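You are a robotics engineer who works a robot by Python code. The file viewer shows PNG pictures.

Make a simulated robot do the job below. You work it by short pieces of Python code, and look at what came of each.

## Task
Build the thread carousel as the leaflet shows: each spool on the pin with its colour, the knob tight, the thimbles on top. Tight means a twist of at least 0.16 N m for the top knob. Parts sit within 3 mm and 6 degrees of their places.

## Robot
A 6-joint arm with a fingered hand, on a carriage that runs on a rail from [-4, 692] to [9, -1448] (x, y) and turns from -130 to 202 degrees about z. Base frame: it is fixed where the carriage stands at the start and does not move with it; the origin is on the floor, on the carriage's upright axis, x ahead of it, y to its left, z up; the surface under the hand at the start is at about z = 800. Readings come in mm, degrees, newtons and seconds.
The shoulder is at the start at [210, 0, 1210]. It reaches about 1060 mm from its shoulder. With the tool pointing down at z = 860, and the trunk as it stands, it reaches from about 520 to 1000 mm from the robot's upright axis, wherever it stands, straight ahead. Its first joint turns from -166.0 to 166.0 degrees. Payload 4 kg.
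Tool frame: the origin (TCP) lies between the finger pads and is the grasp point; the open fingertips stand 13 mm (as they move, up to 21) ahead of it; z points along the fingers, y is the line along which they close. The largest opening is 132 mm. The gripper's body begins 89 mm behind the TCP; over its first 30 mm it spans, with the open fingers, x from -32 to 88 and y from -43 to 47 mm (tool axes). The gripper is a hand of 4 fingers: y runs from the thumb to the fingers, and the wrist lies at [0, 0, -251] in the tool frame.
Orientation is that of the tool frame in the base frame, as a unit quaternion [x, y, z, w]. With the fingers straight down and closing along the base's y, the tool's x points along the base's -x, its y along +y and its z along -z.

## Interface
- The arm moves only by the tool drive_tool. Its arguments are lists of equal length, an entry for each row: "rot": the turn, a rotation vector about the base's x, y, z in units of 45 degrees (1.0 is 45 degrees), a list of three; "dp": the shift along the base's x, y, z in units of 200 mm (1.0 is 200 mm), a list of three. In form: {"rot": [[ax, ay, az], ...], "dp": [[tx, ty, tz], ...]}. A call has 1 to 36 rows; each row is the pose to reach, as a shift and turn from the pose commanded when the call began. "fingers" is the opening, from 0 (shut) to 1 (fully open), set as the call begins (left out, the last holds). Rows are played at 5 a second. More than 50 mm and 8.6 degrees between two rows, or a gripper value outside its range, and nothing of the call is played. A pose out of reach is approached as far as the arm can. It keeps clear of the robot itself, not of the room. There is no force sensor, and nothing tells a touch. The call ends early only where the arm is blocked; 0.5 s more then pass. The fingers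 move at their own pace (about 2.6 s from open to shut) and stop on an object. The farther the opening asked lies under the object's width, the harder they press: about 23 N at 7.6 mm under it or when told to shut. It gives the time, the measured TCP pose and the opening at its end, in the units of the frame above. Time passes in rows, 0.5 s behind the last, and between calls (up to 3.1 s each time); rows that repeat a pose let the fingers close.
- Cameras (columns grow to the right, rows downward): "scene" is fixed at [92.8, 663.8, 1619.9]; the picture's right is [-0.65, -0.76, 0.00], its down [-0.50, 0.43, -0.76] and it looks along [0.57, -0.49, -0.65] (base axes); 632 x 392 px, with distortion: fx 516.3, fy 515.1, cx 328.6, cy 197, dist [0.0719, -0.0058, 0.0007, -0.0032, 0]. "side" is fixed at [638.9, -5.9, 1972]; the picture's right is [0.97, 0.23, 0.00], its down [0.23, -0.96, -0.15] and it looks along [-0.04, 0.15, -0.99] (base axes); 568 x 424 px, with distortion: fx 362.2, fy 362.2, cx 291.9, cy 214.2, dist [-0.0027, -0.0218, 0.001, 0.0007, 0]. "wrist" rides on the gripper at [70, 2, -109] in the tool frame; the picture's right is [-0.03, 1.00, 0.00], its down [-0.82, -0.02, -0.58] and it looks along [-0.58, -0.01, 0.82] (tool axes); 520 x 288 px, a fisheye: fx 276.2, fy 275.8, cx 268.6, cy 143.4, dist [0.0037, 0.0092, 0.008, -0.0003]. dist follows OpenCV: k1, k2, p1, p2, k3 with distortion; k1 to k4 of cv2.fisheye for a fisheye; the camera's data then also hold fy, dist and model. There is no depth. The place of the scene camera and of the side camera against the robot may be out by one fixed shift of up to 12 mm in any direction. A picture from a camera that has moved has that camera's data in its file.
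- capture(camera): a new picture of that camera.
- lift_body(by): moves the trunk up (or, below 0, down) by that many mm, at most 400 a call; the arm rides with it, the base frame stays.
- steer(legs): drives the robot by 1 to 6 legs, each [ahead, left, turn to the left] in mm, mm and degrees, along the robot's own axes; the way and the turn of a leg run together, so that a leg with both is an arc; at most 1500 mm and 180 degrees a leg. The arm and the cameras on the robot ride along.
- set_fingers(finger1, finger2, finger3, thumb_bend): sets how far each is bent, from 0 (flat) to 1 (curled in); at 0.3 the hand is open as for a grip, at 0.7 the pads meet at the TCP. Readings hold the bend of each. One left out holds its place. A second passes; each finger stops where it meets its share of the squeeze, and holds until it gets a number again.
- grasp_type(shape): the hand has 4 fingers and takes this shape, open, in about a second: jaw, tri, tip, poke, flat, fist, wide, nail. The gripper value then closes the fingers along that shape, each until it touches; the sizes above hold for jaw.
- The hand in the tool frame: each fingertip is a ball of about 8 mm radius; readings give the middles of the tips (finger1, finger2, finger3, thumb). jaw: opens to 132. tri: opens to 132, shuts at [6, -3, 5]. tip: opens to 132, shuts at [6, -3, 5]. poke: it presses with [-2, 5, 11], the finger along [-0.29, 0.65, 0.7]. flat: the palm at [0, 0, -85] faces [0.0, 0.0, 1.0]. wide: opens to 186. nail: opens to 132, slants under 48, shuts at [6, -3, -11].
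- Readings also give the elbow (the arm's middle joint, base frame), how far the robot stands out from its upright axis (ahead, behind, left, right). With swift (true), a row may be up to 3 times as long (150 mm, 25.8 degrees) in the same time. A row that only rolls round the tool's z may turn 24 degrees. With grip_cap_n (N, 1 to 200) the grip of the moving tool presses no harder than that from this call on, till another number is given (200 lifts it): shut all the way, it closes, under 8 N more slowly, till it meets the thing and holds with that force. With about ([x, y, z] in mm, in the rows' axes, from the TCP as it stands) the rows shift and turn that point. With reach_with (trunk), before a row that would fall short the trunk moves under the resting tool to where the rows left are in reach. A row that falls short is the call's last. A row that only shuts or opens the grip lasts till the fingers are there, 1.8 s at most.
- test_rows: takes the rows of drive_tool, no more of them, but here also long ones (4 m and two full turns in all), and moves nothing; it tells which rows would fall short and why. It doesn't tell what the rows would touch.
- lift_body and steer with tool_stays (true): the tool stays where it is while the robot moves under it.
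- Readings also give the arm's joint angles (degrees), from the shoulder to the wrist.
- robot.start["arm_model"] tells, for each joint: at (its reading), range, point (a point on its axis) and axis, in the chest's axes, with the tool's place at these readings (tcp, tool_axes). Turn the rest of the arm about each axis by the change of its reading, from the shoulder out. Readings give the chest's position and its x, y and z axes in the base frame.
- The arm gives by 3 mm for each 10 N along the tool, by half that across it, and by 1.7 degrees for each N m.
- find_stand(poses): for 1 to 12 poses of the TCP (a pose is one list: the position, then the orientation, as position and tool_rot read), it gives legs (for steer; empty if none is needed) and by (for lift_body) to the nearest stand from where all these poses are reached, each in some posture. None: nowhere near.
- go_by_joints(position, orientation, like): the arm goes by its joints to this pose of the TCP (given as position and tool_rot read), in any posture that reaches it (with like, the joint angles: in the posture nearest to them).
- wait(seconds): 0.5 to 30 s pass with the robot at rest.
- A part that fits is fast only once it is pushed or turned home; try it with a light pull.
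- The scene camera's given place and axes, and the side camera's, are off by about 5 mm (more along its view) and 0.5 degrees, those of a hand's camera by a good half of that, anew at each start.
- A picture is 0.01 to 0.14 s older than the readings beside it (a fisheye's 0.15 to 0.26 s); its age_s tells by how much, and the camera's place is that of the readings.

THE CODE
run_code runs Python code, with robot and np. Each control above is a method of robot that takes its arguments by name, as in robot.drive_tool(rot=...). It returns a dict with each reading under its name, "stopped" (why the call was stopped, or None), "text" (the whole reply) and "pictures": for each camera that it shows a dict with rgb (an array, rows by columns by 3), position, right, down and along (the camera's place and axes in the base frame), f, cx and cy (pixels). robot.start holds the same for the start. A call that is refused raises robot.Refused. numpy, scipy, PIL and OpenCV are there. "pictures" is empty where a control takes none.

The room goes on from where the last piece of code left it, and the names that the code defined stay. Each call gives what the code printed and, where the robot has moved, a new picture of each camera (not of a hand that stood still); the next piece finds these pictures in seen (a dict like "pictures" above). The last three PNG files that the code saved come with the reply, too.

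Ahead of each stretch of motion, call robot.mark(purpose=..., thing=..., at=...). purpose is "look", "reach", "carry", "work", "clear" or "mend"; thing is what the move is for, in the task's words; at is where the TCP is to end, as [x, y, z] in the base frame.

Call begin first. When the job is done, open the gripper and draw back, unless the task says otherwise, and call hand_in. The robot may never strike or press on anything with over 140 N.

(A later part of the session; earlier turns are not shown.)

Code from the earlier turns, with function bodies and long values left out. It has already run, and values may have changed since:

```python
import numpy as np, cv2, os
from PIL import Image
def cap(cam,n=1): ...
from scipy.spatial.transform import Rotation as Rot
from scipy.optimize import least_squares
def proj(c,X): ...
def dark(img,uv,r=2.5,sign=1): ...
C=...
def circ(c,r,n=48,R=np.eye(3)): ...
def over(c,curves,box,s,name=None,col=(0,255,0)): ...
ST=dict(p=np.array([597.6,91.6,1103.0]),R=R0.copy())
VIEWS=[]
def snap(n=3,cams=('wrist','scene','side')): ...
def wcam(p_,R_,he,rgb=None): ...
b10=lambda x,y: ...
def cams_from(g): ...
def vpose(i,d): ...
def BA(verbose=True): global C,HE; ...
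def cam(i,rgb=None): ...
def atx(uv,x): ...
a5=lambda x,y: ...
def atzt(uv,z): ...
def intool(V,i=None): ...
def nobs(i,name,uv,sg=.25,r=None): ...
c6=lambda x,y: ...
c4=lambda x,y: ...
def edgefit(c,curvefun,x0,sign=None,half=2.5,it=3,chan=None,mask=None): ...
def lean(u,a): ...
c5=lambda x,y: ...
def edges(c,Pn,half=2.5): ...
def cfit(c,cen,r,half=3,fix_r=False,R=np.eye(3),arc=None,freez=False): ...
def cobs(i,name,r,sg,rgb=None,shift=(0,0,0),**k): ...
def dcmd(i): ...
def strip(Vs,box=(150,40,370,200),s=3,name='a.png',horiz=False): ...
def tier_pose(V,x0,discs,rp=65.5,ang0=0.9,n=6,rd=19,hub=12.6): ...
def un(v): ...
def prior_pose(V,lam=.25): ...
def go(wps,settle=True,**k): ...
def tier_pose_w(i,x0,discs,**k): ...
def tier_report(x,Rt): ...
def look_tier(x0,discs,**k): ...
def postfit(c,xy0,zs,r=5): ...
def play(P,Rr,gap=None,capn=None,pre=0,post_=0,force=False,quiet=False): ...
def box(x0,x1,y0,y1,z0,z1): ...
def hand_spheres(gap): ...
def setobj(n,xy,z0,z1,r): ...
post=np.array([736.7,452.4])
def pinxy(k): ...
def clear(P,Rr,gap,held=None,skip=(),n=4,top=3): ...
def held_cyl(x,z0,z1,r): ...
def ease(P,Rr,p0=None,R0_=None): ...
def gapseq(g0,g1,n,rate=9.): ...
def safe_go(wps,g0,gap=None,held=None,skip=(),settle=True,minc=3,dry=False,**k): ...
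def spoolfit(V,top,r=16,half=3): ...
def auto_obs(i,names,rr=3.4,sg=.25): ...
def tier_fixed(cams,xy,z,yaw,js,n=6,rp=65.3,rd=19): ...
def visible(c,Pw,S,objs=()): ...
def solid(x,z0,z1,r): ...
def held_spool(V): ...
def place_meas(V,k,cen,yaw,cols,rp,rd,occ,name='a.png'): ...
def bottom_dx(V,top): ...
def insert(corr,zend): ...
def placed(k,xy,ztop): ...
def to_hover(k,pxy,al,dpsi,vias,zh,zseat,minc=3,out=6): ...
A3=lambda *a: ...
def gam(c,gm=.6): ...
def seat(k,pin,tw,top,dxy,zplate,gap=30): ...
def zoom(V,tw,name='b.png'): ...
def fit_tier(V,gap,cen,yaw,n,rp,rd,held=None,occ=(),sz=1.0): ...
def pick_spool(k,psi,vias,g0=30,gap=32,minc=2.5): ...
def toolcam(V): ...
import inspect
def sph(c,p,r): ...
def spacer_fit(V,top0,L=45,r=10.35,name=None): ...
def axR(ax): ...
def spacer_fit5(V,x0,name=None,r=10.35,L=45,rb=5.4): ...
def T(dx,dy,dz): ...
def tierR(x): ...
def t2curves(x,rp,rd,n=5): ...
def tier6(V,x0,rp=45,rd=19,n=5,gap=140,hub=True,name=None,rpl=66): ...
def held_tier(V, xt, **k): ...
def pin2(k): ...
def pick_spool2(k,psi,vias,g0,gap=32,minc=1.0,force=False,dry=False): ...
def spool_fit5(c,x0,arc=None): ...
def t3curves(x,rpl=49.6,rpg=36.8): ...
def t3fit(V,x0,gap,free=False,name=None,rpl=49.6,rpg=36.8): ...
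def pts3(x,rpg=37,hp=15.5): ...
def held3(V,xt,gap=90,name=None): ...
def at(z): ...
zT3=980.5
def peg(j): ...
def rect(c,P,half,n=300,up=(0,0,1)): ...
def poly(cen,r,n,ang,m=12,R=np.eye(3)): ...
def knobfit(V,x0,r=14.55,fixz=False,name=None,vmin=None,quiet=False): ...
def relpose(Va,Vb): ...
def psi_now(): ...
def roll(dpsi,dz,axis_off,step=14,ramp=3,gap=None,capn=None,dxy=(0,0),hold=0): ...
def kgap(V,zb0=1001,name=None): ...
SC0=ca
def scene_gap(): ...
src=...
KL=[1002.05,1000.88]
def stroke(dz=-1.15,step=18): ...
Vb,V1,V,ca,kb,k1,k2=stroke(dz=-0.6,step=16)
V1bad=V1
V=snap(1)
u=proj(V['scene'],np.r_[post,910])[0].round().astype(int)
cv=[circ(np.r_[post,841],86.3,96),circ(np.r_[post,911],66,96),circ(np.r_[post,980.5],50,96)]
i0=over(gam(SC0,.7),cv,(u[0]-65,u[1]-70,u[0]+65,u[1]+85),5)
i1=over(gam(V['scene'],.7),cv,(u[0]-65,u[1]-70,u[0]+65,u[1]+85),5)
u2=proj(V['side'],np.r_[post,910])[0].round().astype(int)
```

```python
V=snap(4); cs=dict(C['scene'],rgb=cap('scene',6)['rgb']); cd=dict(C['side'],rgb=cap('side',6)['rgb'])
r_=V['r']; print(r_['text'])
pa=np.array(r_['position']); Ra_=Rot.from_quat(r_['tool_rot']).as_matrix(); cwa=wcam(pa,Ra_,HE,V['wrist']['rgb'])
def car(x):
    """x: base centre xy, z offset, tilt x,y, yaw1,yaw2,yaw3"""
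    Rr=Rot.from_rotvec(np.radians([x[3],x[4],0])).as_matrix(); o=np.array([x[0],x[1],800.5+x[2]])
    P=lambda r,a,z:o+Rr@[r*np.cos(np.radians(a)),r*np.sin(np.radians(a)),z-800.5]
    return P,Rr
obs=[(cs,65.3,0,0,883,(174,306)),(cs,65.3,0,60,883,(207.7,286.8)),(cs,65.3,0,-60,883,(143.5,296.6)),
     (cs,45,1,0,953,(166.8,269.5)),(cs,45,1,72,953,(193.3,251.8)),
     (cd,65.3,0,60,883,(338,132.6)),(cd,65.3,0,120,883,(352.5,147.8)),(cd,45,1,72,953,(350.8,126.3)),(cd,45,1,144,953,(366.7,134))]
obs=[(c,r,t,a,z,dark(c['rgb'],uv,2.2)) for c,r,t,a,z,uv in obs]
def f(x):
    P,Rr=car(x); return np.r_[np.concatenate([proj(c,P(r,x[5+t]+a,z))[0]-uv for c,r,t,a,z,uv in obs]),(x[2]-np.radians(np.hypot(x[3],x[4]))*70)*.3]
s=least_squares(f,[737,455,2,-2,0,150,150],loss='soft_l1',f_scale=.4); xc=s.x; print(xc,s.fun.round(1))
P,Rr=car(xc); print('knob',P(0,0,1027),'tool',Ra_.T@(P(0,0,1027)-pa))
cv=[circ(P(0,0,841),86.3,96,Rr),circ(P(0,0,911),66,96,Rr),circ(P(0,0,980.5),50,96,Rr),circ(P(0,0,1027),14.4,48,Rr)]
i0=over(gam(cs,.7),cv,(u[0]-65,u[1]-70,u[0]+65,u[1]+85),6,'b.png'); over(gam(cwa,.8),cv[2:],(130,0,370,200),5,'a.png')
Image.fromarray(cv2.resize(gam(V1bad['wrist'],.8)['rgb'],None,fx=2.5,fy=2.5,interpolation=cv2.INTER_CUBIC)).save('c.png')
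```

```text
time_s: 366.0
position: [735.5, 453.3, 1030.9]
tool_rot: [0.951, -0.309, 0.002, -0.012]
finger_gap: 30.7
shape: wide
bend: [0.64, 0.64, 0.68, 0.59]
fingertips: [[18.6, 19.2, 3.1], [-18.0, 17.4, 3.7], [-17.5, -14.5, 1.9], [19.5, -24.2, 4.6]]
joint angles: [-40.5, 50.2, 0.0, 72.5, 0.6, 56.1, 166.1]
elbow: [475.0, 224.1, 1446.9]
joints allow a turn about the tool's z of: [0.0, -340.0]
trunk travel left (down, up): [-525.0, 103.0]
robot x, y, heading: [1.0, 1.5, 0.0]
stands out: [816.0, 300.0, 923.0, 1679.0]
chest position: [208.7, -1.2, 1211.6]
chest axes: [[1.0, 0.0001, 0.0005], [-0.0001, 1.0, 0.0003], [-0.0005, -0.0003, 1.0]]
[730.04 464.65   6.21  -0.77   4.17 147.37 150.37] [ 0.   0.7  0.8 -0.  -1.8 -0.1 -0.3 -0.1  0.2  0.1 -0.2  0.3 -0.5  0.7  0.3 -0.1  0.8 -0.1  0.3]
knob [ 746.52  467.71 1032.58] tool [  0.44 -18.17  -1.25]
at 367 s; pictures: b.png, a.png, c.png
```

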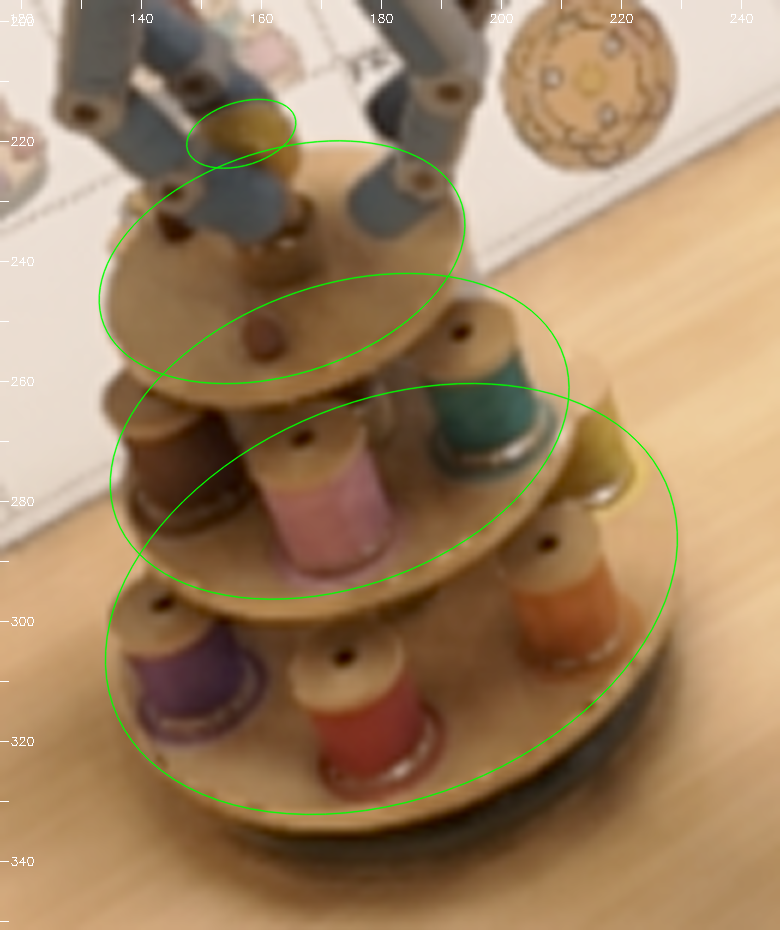

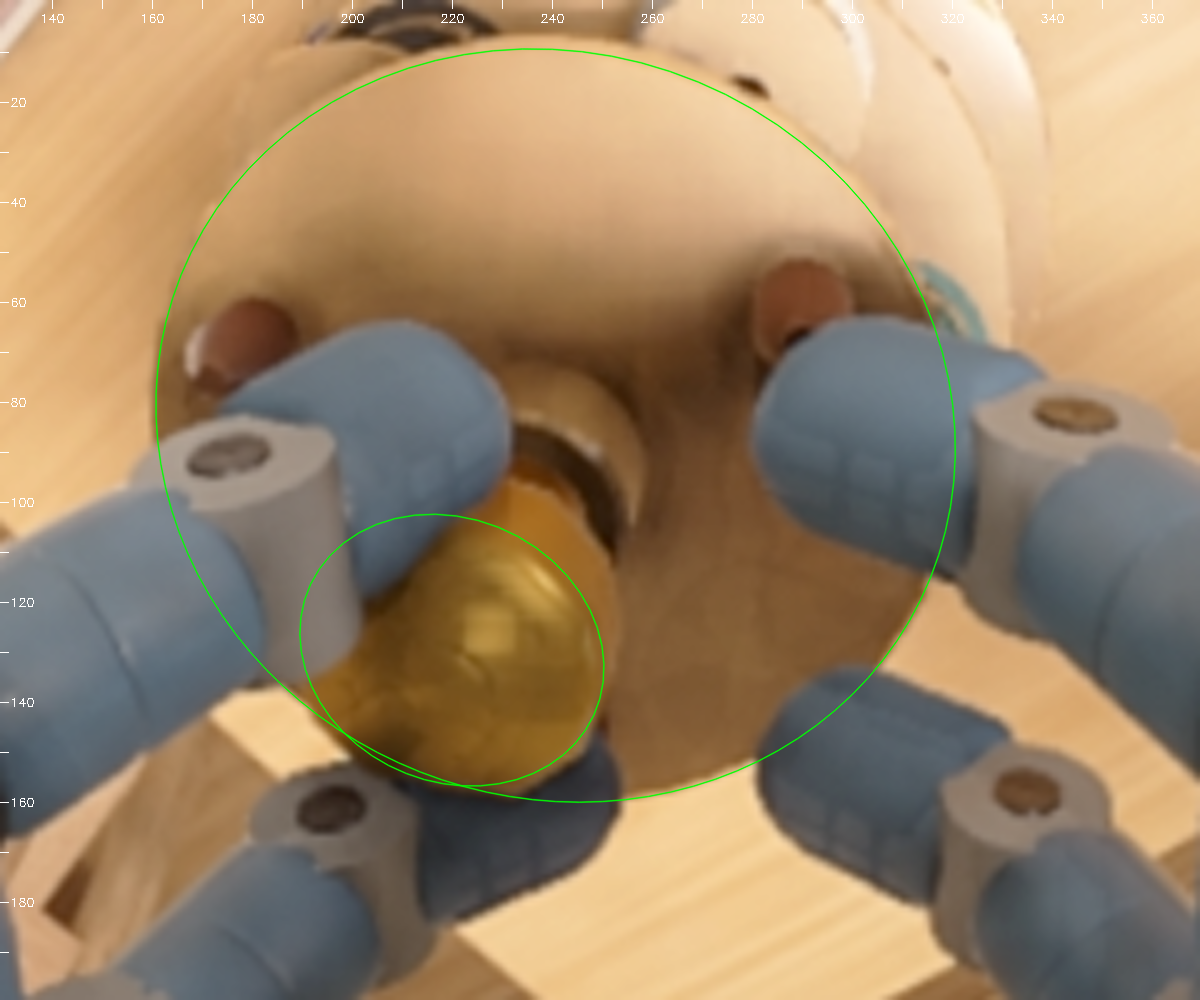

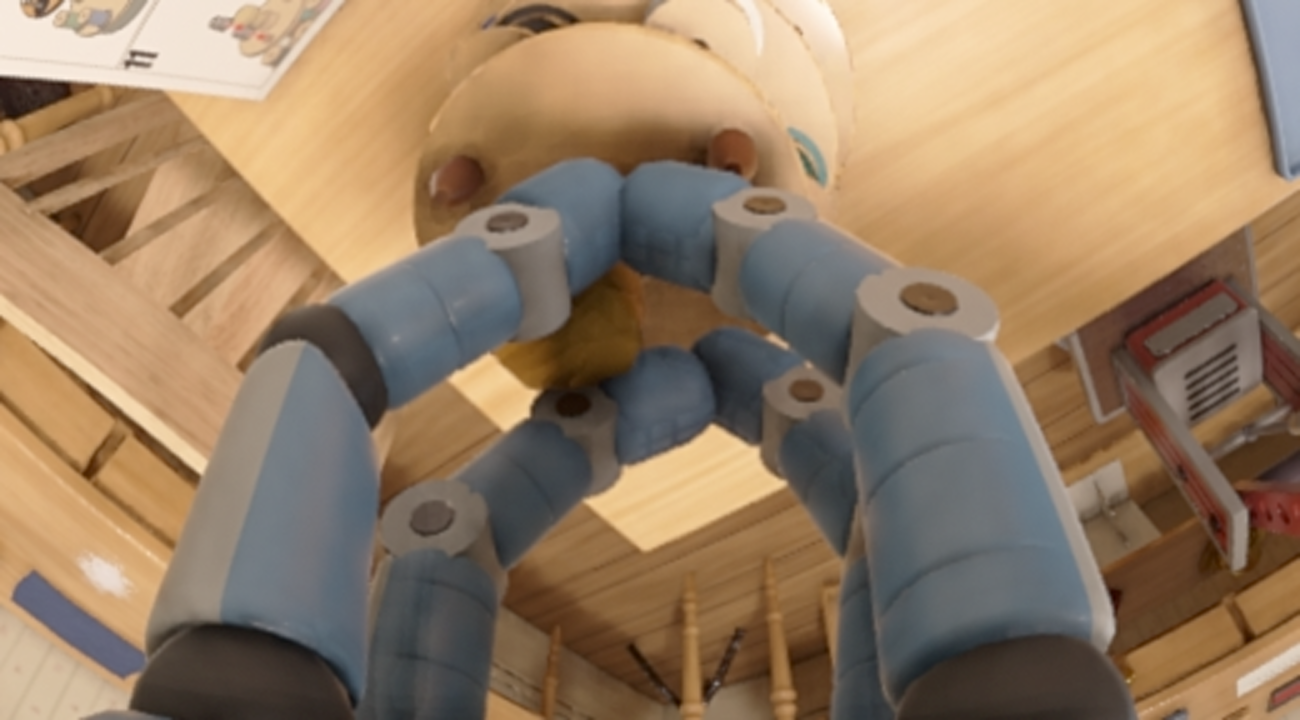

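```python
robot.mark(purpose='mend',thing='top knob',at=[720,450,1025])
r=robot.wait(seconds=0.5); print(r['text']); ST['r']=r
V=snap(1)
Image.fromarray(cv2.resize(gam(V['wrist'],.8)['rgb'],None,fx=2.5,fy=2.5,interpolation=cv2.INTER_CUBIC)).save('a.png')
over(gam(V['scene'],.7),cv,(u[0]-65,u[1]-70,u[0]+65,u[1]+85),6,'b.png')
```

```text
time_s: 367.7
position: [734.4, 454.6, 1028.3]
tool_rot: [0.951, -0.309, 0.0, -0.004]
finger_gap: 27.9
shape: wide
bend: [0.62, 0.62, 0.67, 0.61]
fingertips: [[17.5, 20.7, 4.8], [-17.9, 20.8, 4.3], [-17.8, -15.7, 3.3], [19.9, -20.4, 5.0]]
joint angles: [-40.7, 50.8, 0.0, 71.6, 0.4, 57.2, 166.5]
elbow: [478.5, 228.9, 1447.2]
trunk travel left (down, up): [-525.0, 103.0]
robot x, y, heading: [1.0, 1.5, 0.0]
stands out: [816.0, 300.0, 923.0, 1679.0]
chest position: [208.9, -0.9, 1211.6]
chest axes: [[1.0, 0.0001, 0.0004], [-0.0001, 1.0, 0.0], [-0.0004, 0.0, 1.0]]
at 368 s; pictures: scene, wrist, side, a.png, b.png
```

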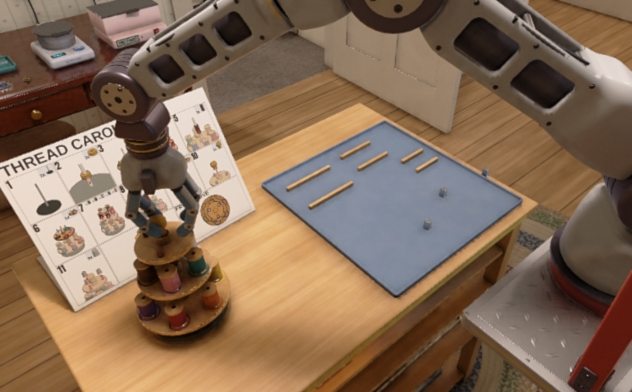

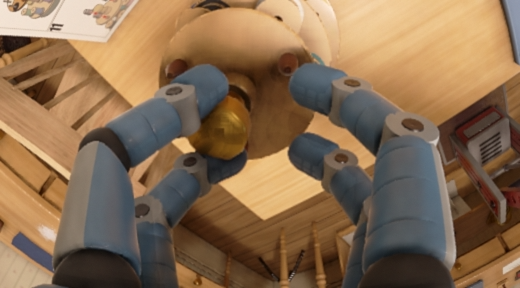

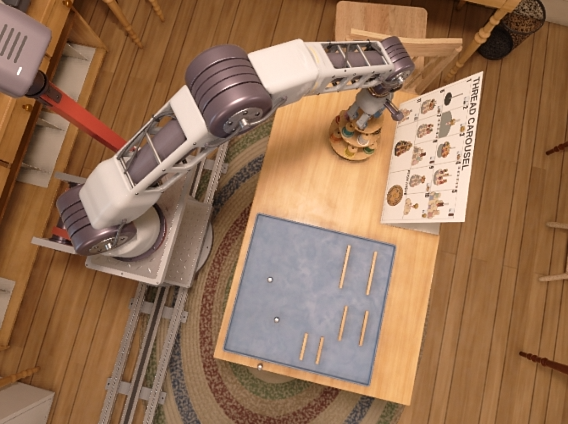

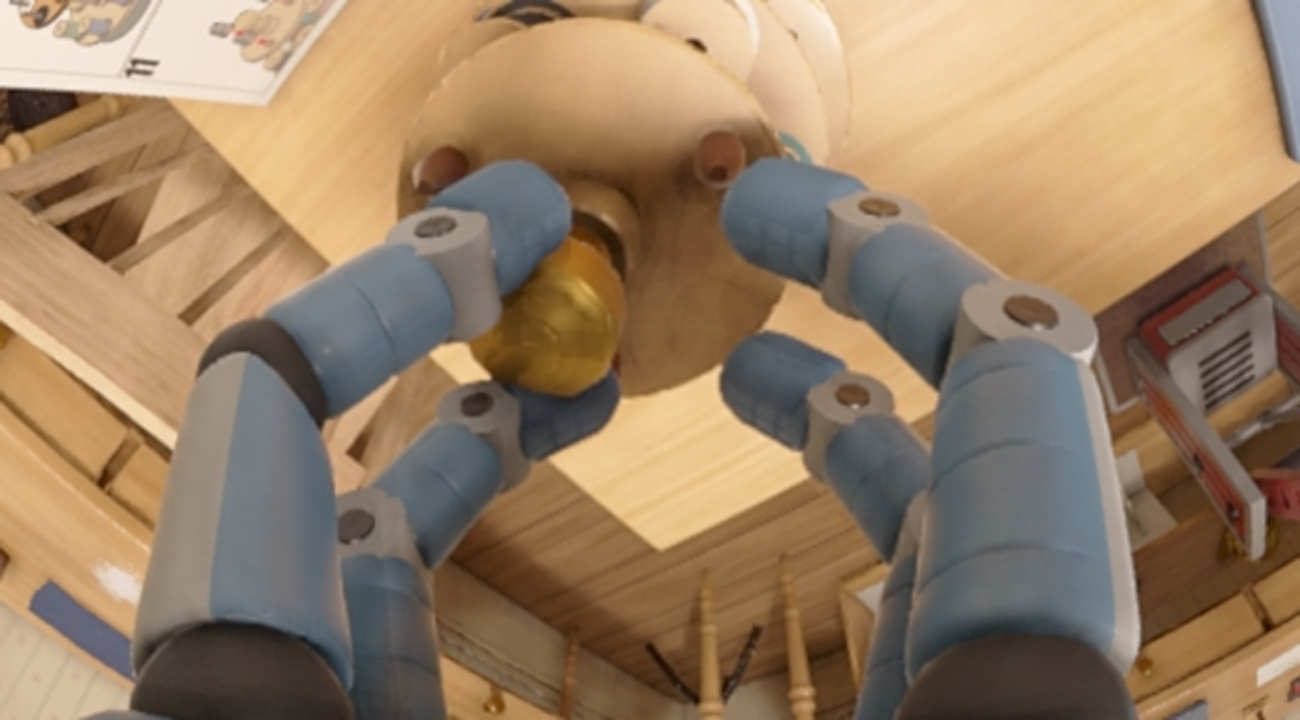

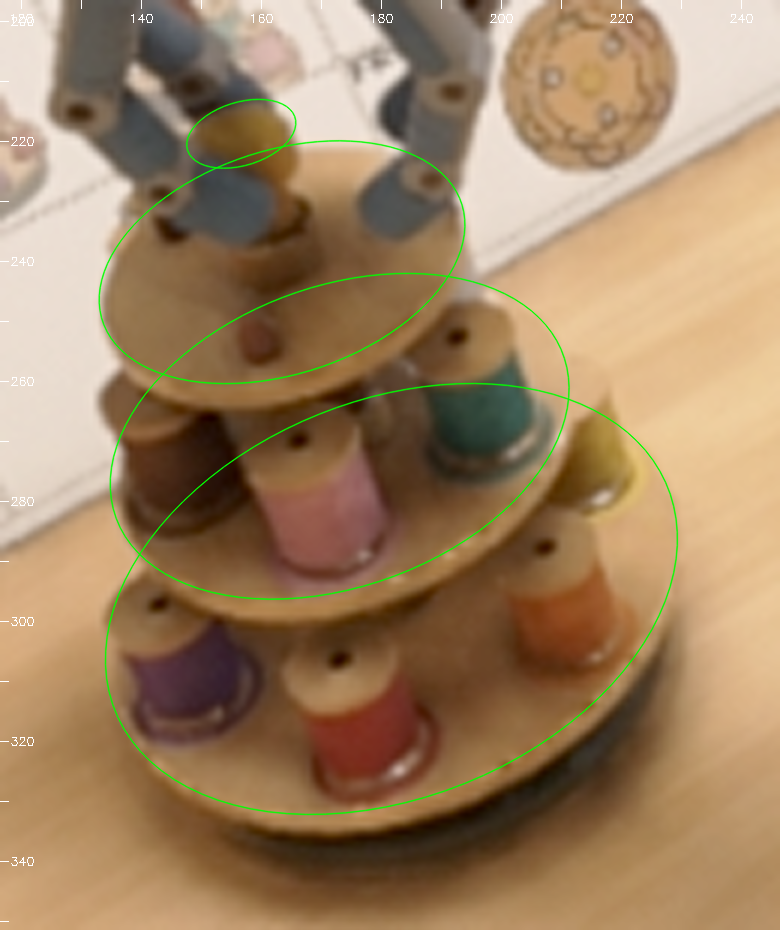

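```python
SPL=[(65.3,0,a,883) for a in (-180,-120,-60,0,60,120)]+[(45,1,a,953) for a in (-144,-72,0,72,144)]
def carfit(x0,use,flat=False,name=None):
    cs=dict(C['scene'],rgb=cap('scene',4)['rgb']); cd=dict(C['side'],rgb=cap('side',4)['rgb']); P,Rr=car(x0)
    obs=[]
    for cn,r,t,a,z in use:
        c=cs if cn=='s' else cd; obs.append((c,r,t,a,z,dark(c['rgb'],proj(c,P(r,x0[5+t]+a,z))[0],2.2)))
    def f(x):
        P,Rr=car(x); return np.r_[np.concatenate([proj(c,P(r,x[5+t]+a,z))[0]-uv for c,r,t,a,z,uv in obs]),(x[2]-np.radians(np.hypot(x[3],x[4]))*72)*.3,x[2:5]*(5 if flat else 0)]
    s=least_squares(f,x0,loss='soft_l1',f_scale=.3); x=s.x; print('  car',x,'res',s.fun[:-4].round(1))
    if name:
        P,Rr=car(x); cv=[circ(P(0,0,841),86.3,96,Rr),circ(P(0,0,911),66,96,Rr),circ(P(0,0,980.5),50,96,Rr),circ(P(0,0,1027),14.4,48,Rr)]+[P(r,x[5+t]+a,z)[None] for r,t,a,z in SPL]
        u=proj(cs,P(0,0,910))[0].round().astype(int); u2=proj(cd,P(0,0,910))[0].round().astype(int)
        Image.fromarray(np.hstack([over(gam(cs,.7),cv,(u[0]-60,u[1]-70,u[0]+60,u[1]+80),6),over(gam(cd,.8),cv,(u2[0]-38,u2[1]-45,u2[0]+38,u2[1]+45),10)])).save(name)
    return x
USE=[('s',65.3,0,0,883),('s',65.3,0,60,883),('s',65.3,0,-60,883),('s',45,1,0,953),('s',45,1,72,953),('d',65.3,0,60,883),('d',65.3,0,120,883),('d',45,1,72,953),('d',45,1,144,953)]
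xc=carfit(xc,USE,name='b.png'); P,Rr=car(xc); top=P(0,0,1022); D=np.r_[xc[:2],1022]-top; print('knob',top,'move',D)
```

```text
car [729.43 466.12   6.27  -0.43   4.27 146.86 148.82] res [ 0.   0.9  0.9  0.  -1.5 -0.1 -0.6 -0.1  0.2 -0.  -0.4  0.3 -0.2  0.6  0.2  0.   0.6 -0.1]
knob [ 745.91  467.77 1027.65] move [-16.47  -1.65  -5.65]
at 368 s; pictures: b.png
```

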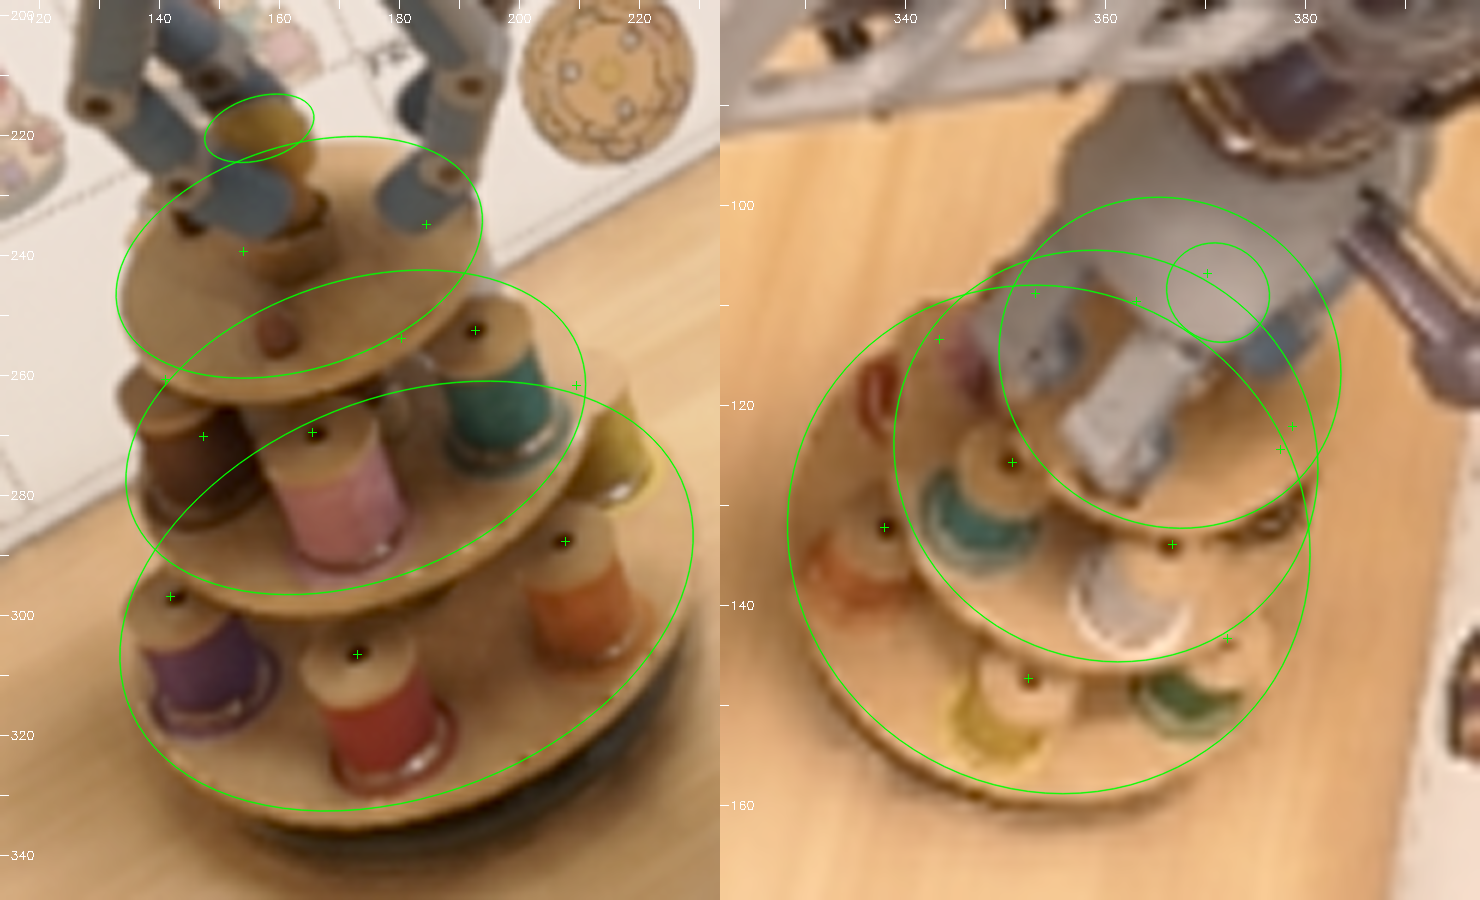

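```python
R=ST['R']; p1=np.array([720.3,453.3,1023.3])
go([(p1,R,2.2,0)])
x0=xc.copy(); x0[2:5]*=.15; xc=carfit(x0,USE,name='b.png')
V=snap(2); Image.fromarray(cv2.resize(gam(V['wrist'],.8)['rgb'],None,fx=2.5,fy=2.5,interpolation=cv2.INTER_CUBIC)).save('a.png')
```

```text
n 9 ok min [-42.  50.  72.   0.  56. 167.] max [-41.  51.  75.   0.  57. 168.] step [0. 1. 1. 1. 1. 1.] end [-42.  50.  75.   0.  56. 168.]
t 370.0 stop None pos [721.4, 450.3, 1023.8] cmd [ 720.3  453.3 1023.3] rot [0.95, -0.313, 0.001, 0.0] gap 26.7 q [-41.5, 49.4, 0.0, 75.0, 0.0, 55.6, 168.0] chest [209.6, -0.2, 1210.4]
  tips [[18.1, 22.9, 3.8], [-18.5, 22.2, 4.9], [-18.1, -15.5, 3.6], [18.2, -17.8, 3.6]] bend [0.61, 0.61, 0.66, 0.62]
  car [729.44 467.64   2.99   1.76  -0.29 147.21 149.14] res [ 0.1  0.8  0.6  0.1 -1.4 -0.1 -0.2 -0.2  0.4  0.2  0.1  0.5 -0.3  0.   0.3 -0.1  0.5 -0.1]
at 370 s; pictures: scene, wrist, side, b.png, a.png
```

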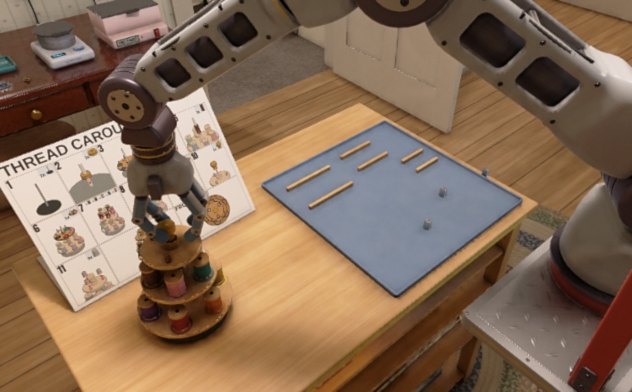

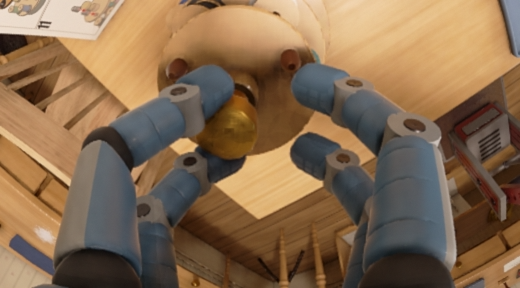

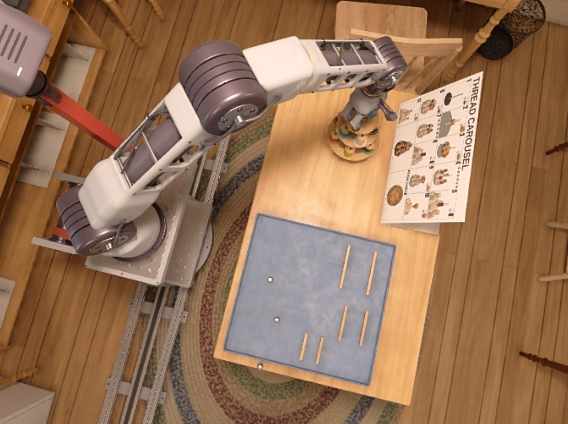

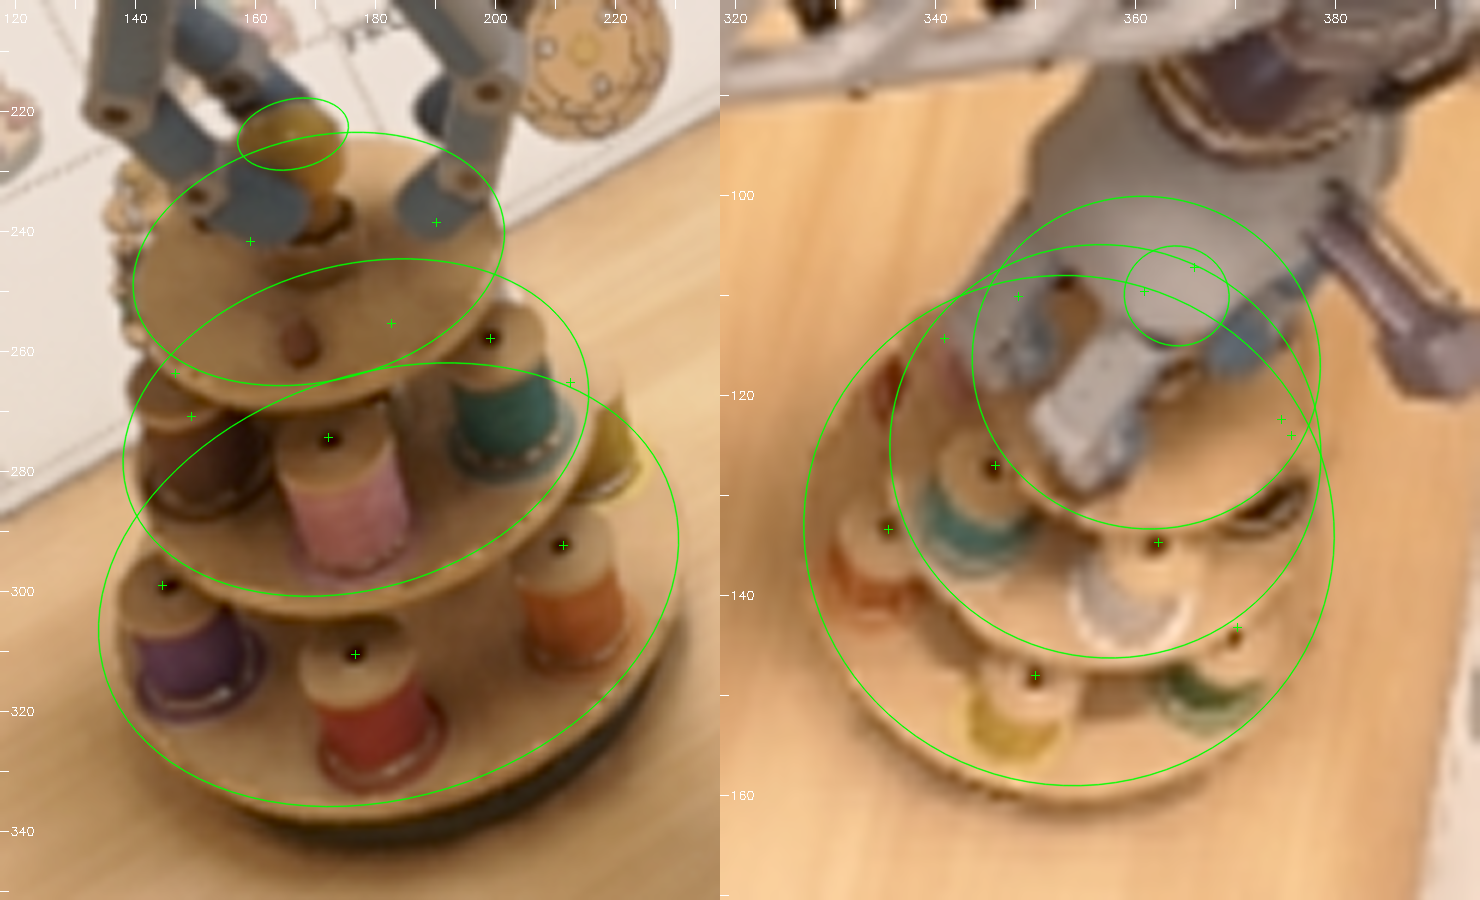

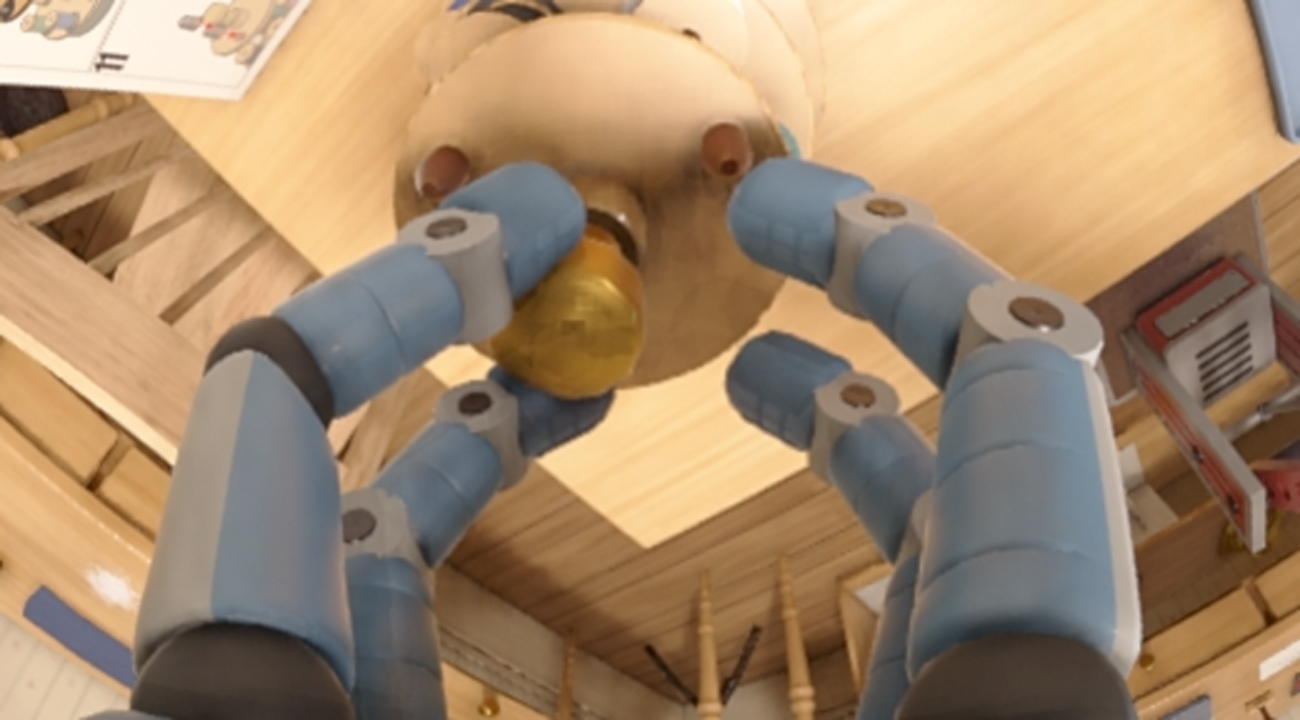

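```python
def carfit2(cs,cd,x0,use,name=None):
    P,Rr=car(x0); obs=[]
    for cn,r,t,a,z in use:
        c=cs if cn=='s' else cd; obs.append((c,r,t,a,z,dark(c['rgb'],proj(c,P(r,x0[5+t]+a,z))[0],2.2)))
    def f(x):
        P,Rr=car(x); return np.r_[np.concatenate([proj(c,P(r,x[5+t]+a,z))[0]-uv for c,r,t,a,z,uv in obs])]
    s=least_squares(f,x0,loss='soft_l1',f_scale=.3); x=s.x; print('  car',x,'res',s.fun.round(1)); return x
flatV=[v for v in VIEWS if 'scene' in v and 340<v['r']['time_s']<355][-1]
xf=carfit2(flatV['scene'],flatV['side'],np.array([*post,0,0,0,184,184.]),[('s',65.3,0,0,883),('s',65.3,0,60,883),('s',65.3,0,-60,883),('s',45,1,0,953),('s',45,1,-72,953),('d',65.3,0,60,883),('d',65.3,0,0,883),('d',45,1,72,953)])
# base outline against the table, flat picture and now
def basefit(cs,xy,z=800.5,r=None,name=None,rr=75):
    v=cs['position'][:2]-xy; b=np.arctan2(v[1],v[0]); t=b+np.radians(np.linspace(-35,60,60))
    f=lambda y: np.c_[y[0]+y[2]*np.cos(t),y[1]+y[2]*np.sin(t),np.full(60,z)]
    y=np.r_[xy,rr]
    return f(y)
cs=dict(C['scene'],rgb=cap('scene',5)['rgb']); u=proj(cs,np.r_[post,820])[0].round().astype(int)
i0=over(gam(SC0,.55),[basefit(SC0,post)],(u[0]-62,u[1]-25,u[0]+55,u[1]+50),10); i1=over(gam(cs,.55),[basefit(cs,xc[:2])],(u[0]-62,u[1]-25,u[0]+55,u[1]+50),10)
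Image.fromarray(np.vstack([i0,i1])).save('a.png')
pa=np.array(ST['r']['position']); Ra_=Rot.from_quat(ST['r']['tool_rot']).as_matrix(); cwa=wcam(pa,Ra_,HE,V['wrist']['rgb']); P,Rr=car(xc)
over(gam(cwa,.8),[circ(P(0,0,841),86.3,96,Rr),circ(P(0,0,911),66,96,Rr),circ(P(0,0,980.5),50,96,Rr),circ(P(0,0,1027),14.4,48,Rr)],(130,0,370,200),5,'b.png')
```

```text
car [737.71 453.94   2.92   0.67  -0.85 183.78 187.65] res [ 0.3  0.1 -0.1 -0.8 -1.1  0.3  0.3 -0.  -0.4 -0.  -0.6  0.3  0.1 -0.1 -0.   0.2]
at 370 s; pictures: a.png, b.png
```

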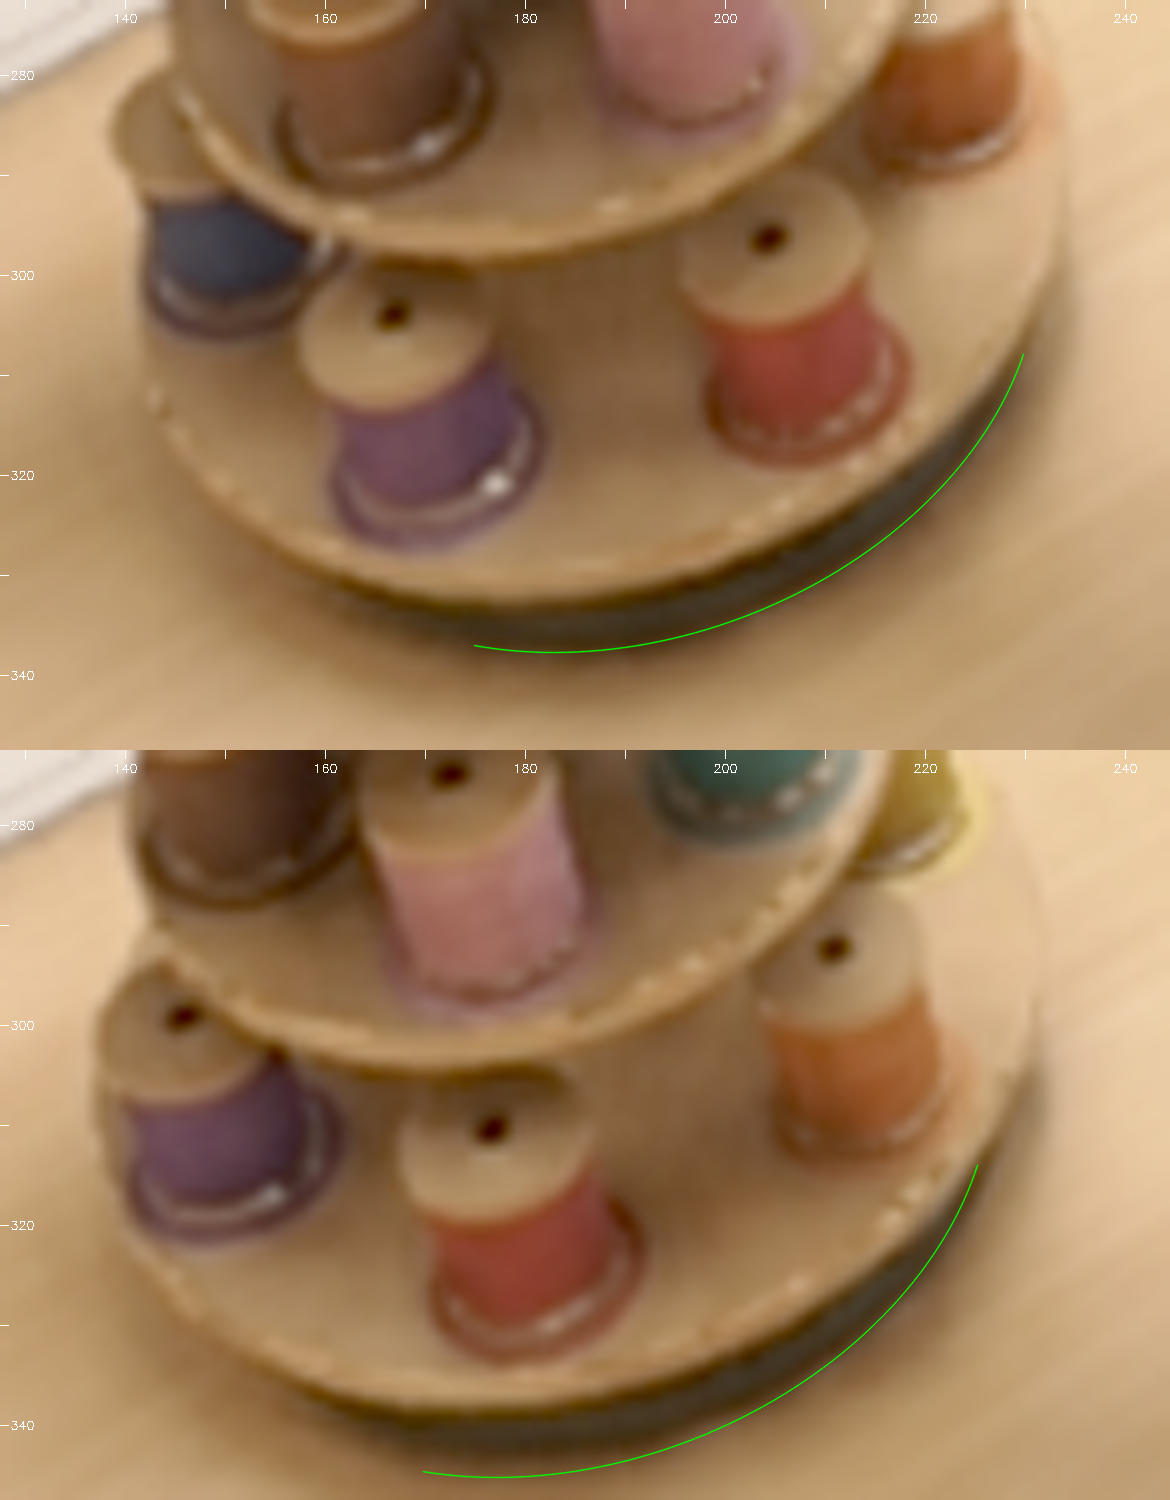

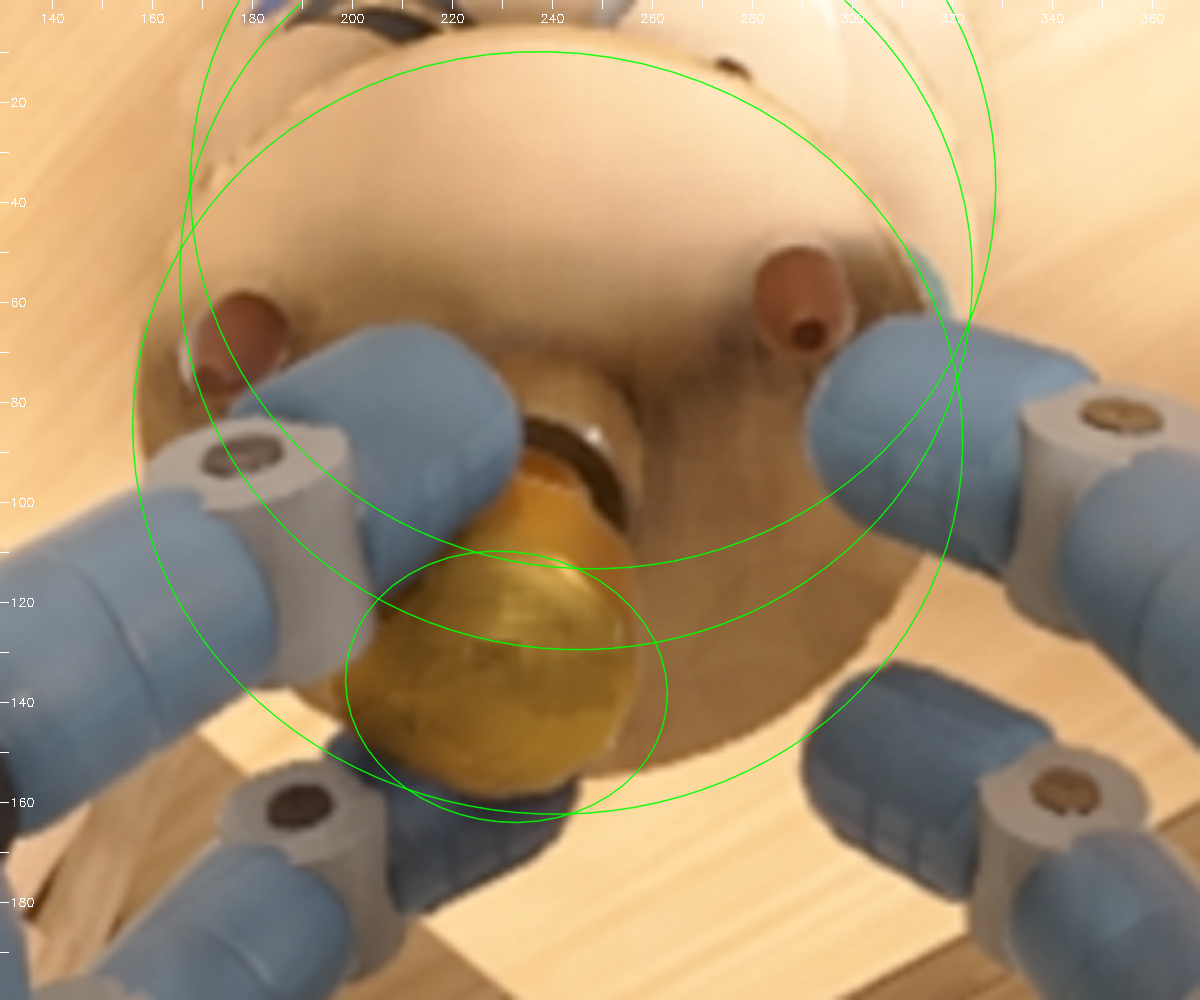

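```python
R=ST['R']; p1=ST['p']+[0.6,-1.5,-8.5]
go([(p1,R,2.2,0)])
xc=carfit(xc,USE,name='b.png')
V=snap(2); Image.fromarray(cv2.resize(gam(V['wrist'],.8)['rgb'],None,fx=2.5,fy=2.5,interpolation=cv2.INTER_CUBIC)).save('a.png')
```

```text
n 5 ok min [-42.  50.  75.   0.  55. 168.] max [-42.  50.  75.   0.  55. 168.] step [0. 0. 0. 0. 0. 0.] end [-42.  50.  75.   0.  55. 168.]
t 371.2 stop None pos [721.7, 451.6, 1019.8] cmd [ 720.9  451.8 1014.8] rot [0.95, -0.313, 0.001, -0.004] gap 28.0 q [-41.4, 49.9, 0.0, 75.0, 0.2, 54.8, 167.7] chest [209.5, 0.1, 1210.4]
  tips [[18.1, 22.9, 3.8], [-18.5, 22.2, 4.9], [-18.0, -15.5, 3.4], [19.5, -20.8, 4.8]] bend [0.61, 0.61, 0.66, 0.61]
  car [729.73 467.67   2.72   1.95  -0.28 147.2  149.38] res [ 0.1  0.9  0.6  0.1 -1.6 -0.1 -0.2 -0.2  0.3  0.   0.1  0.6 -0.2  0.1  0.1 -0.3  0.5 -0.1]
at 371 s; pictures: scene, wrist, side, b.png, a.png
```

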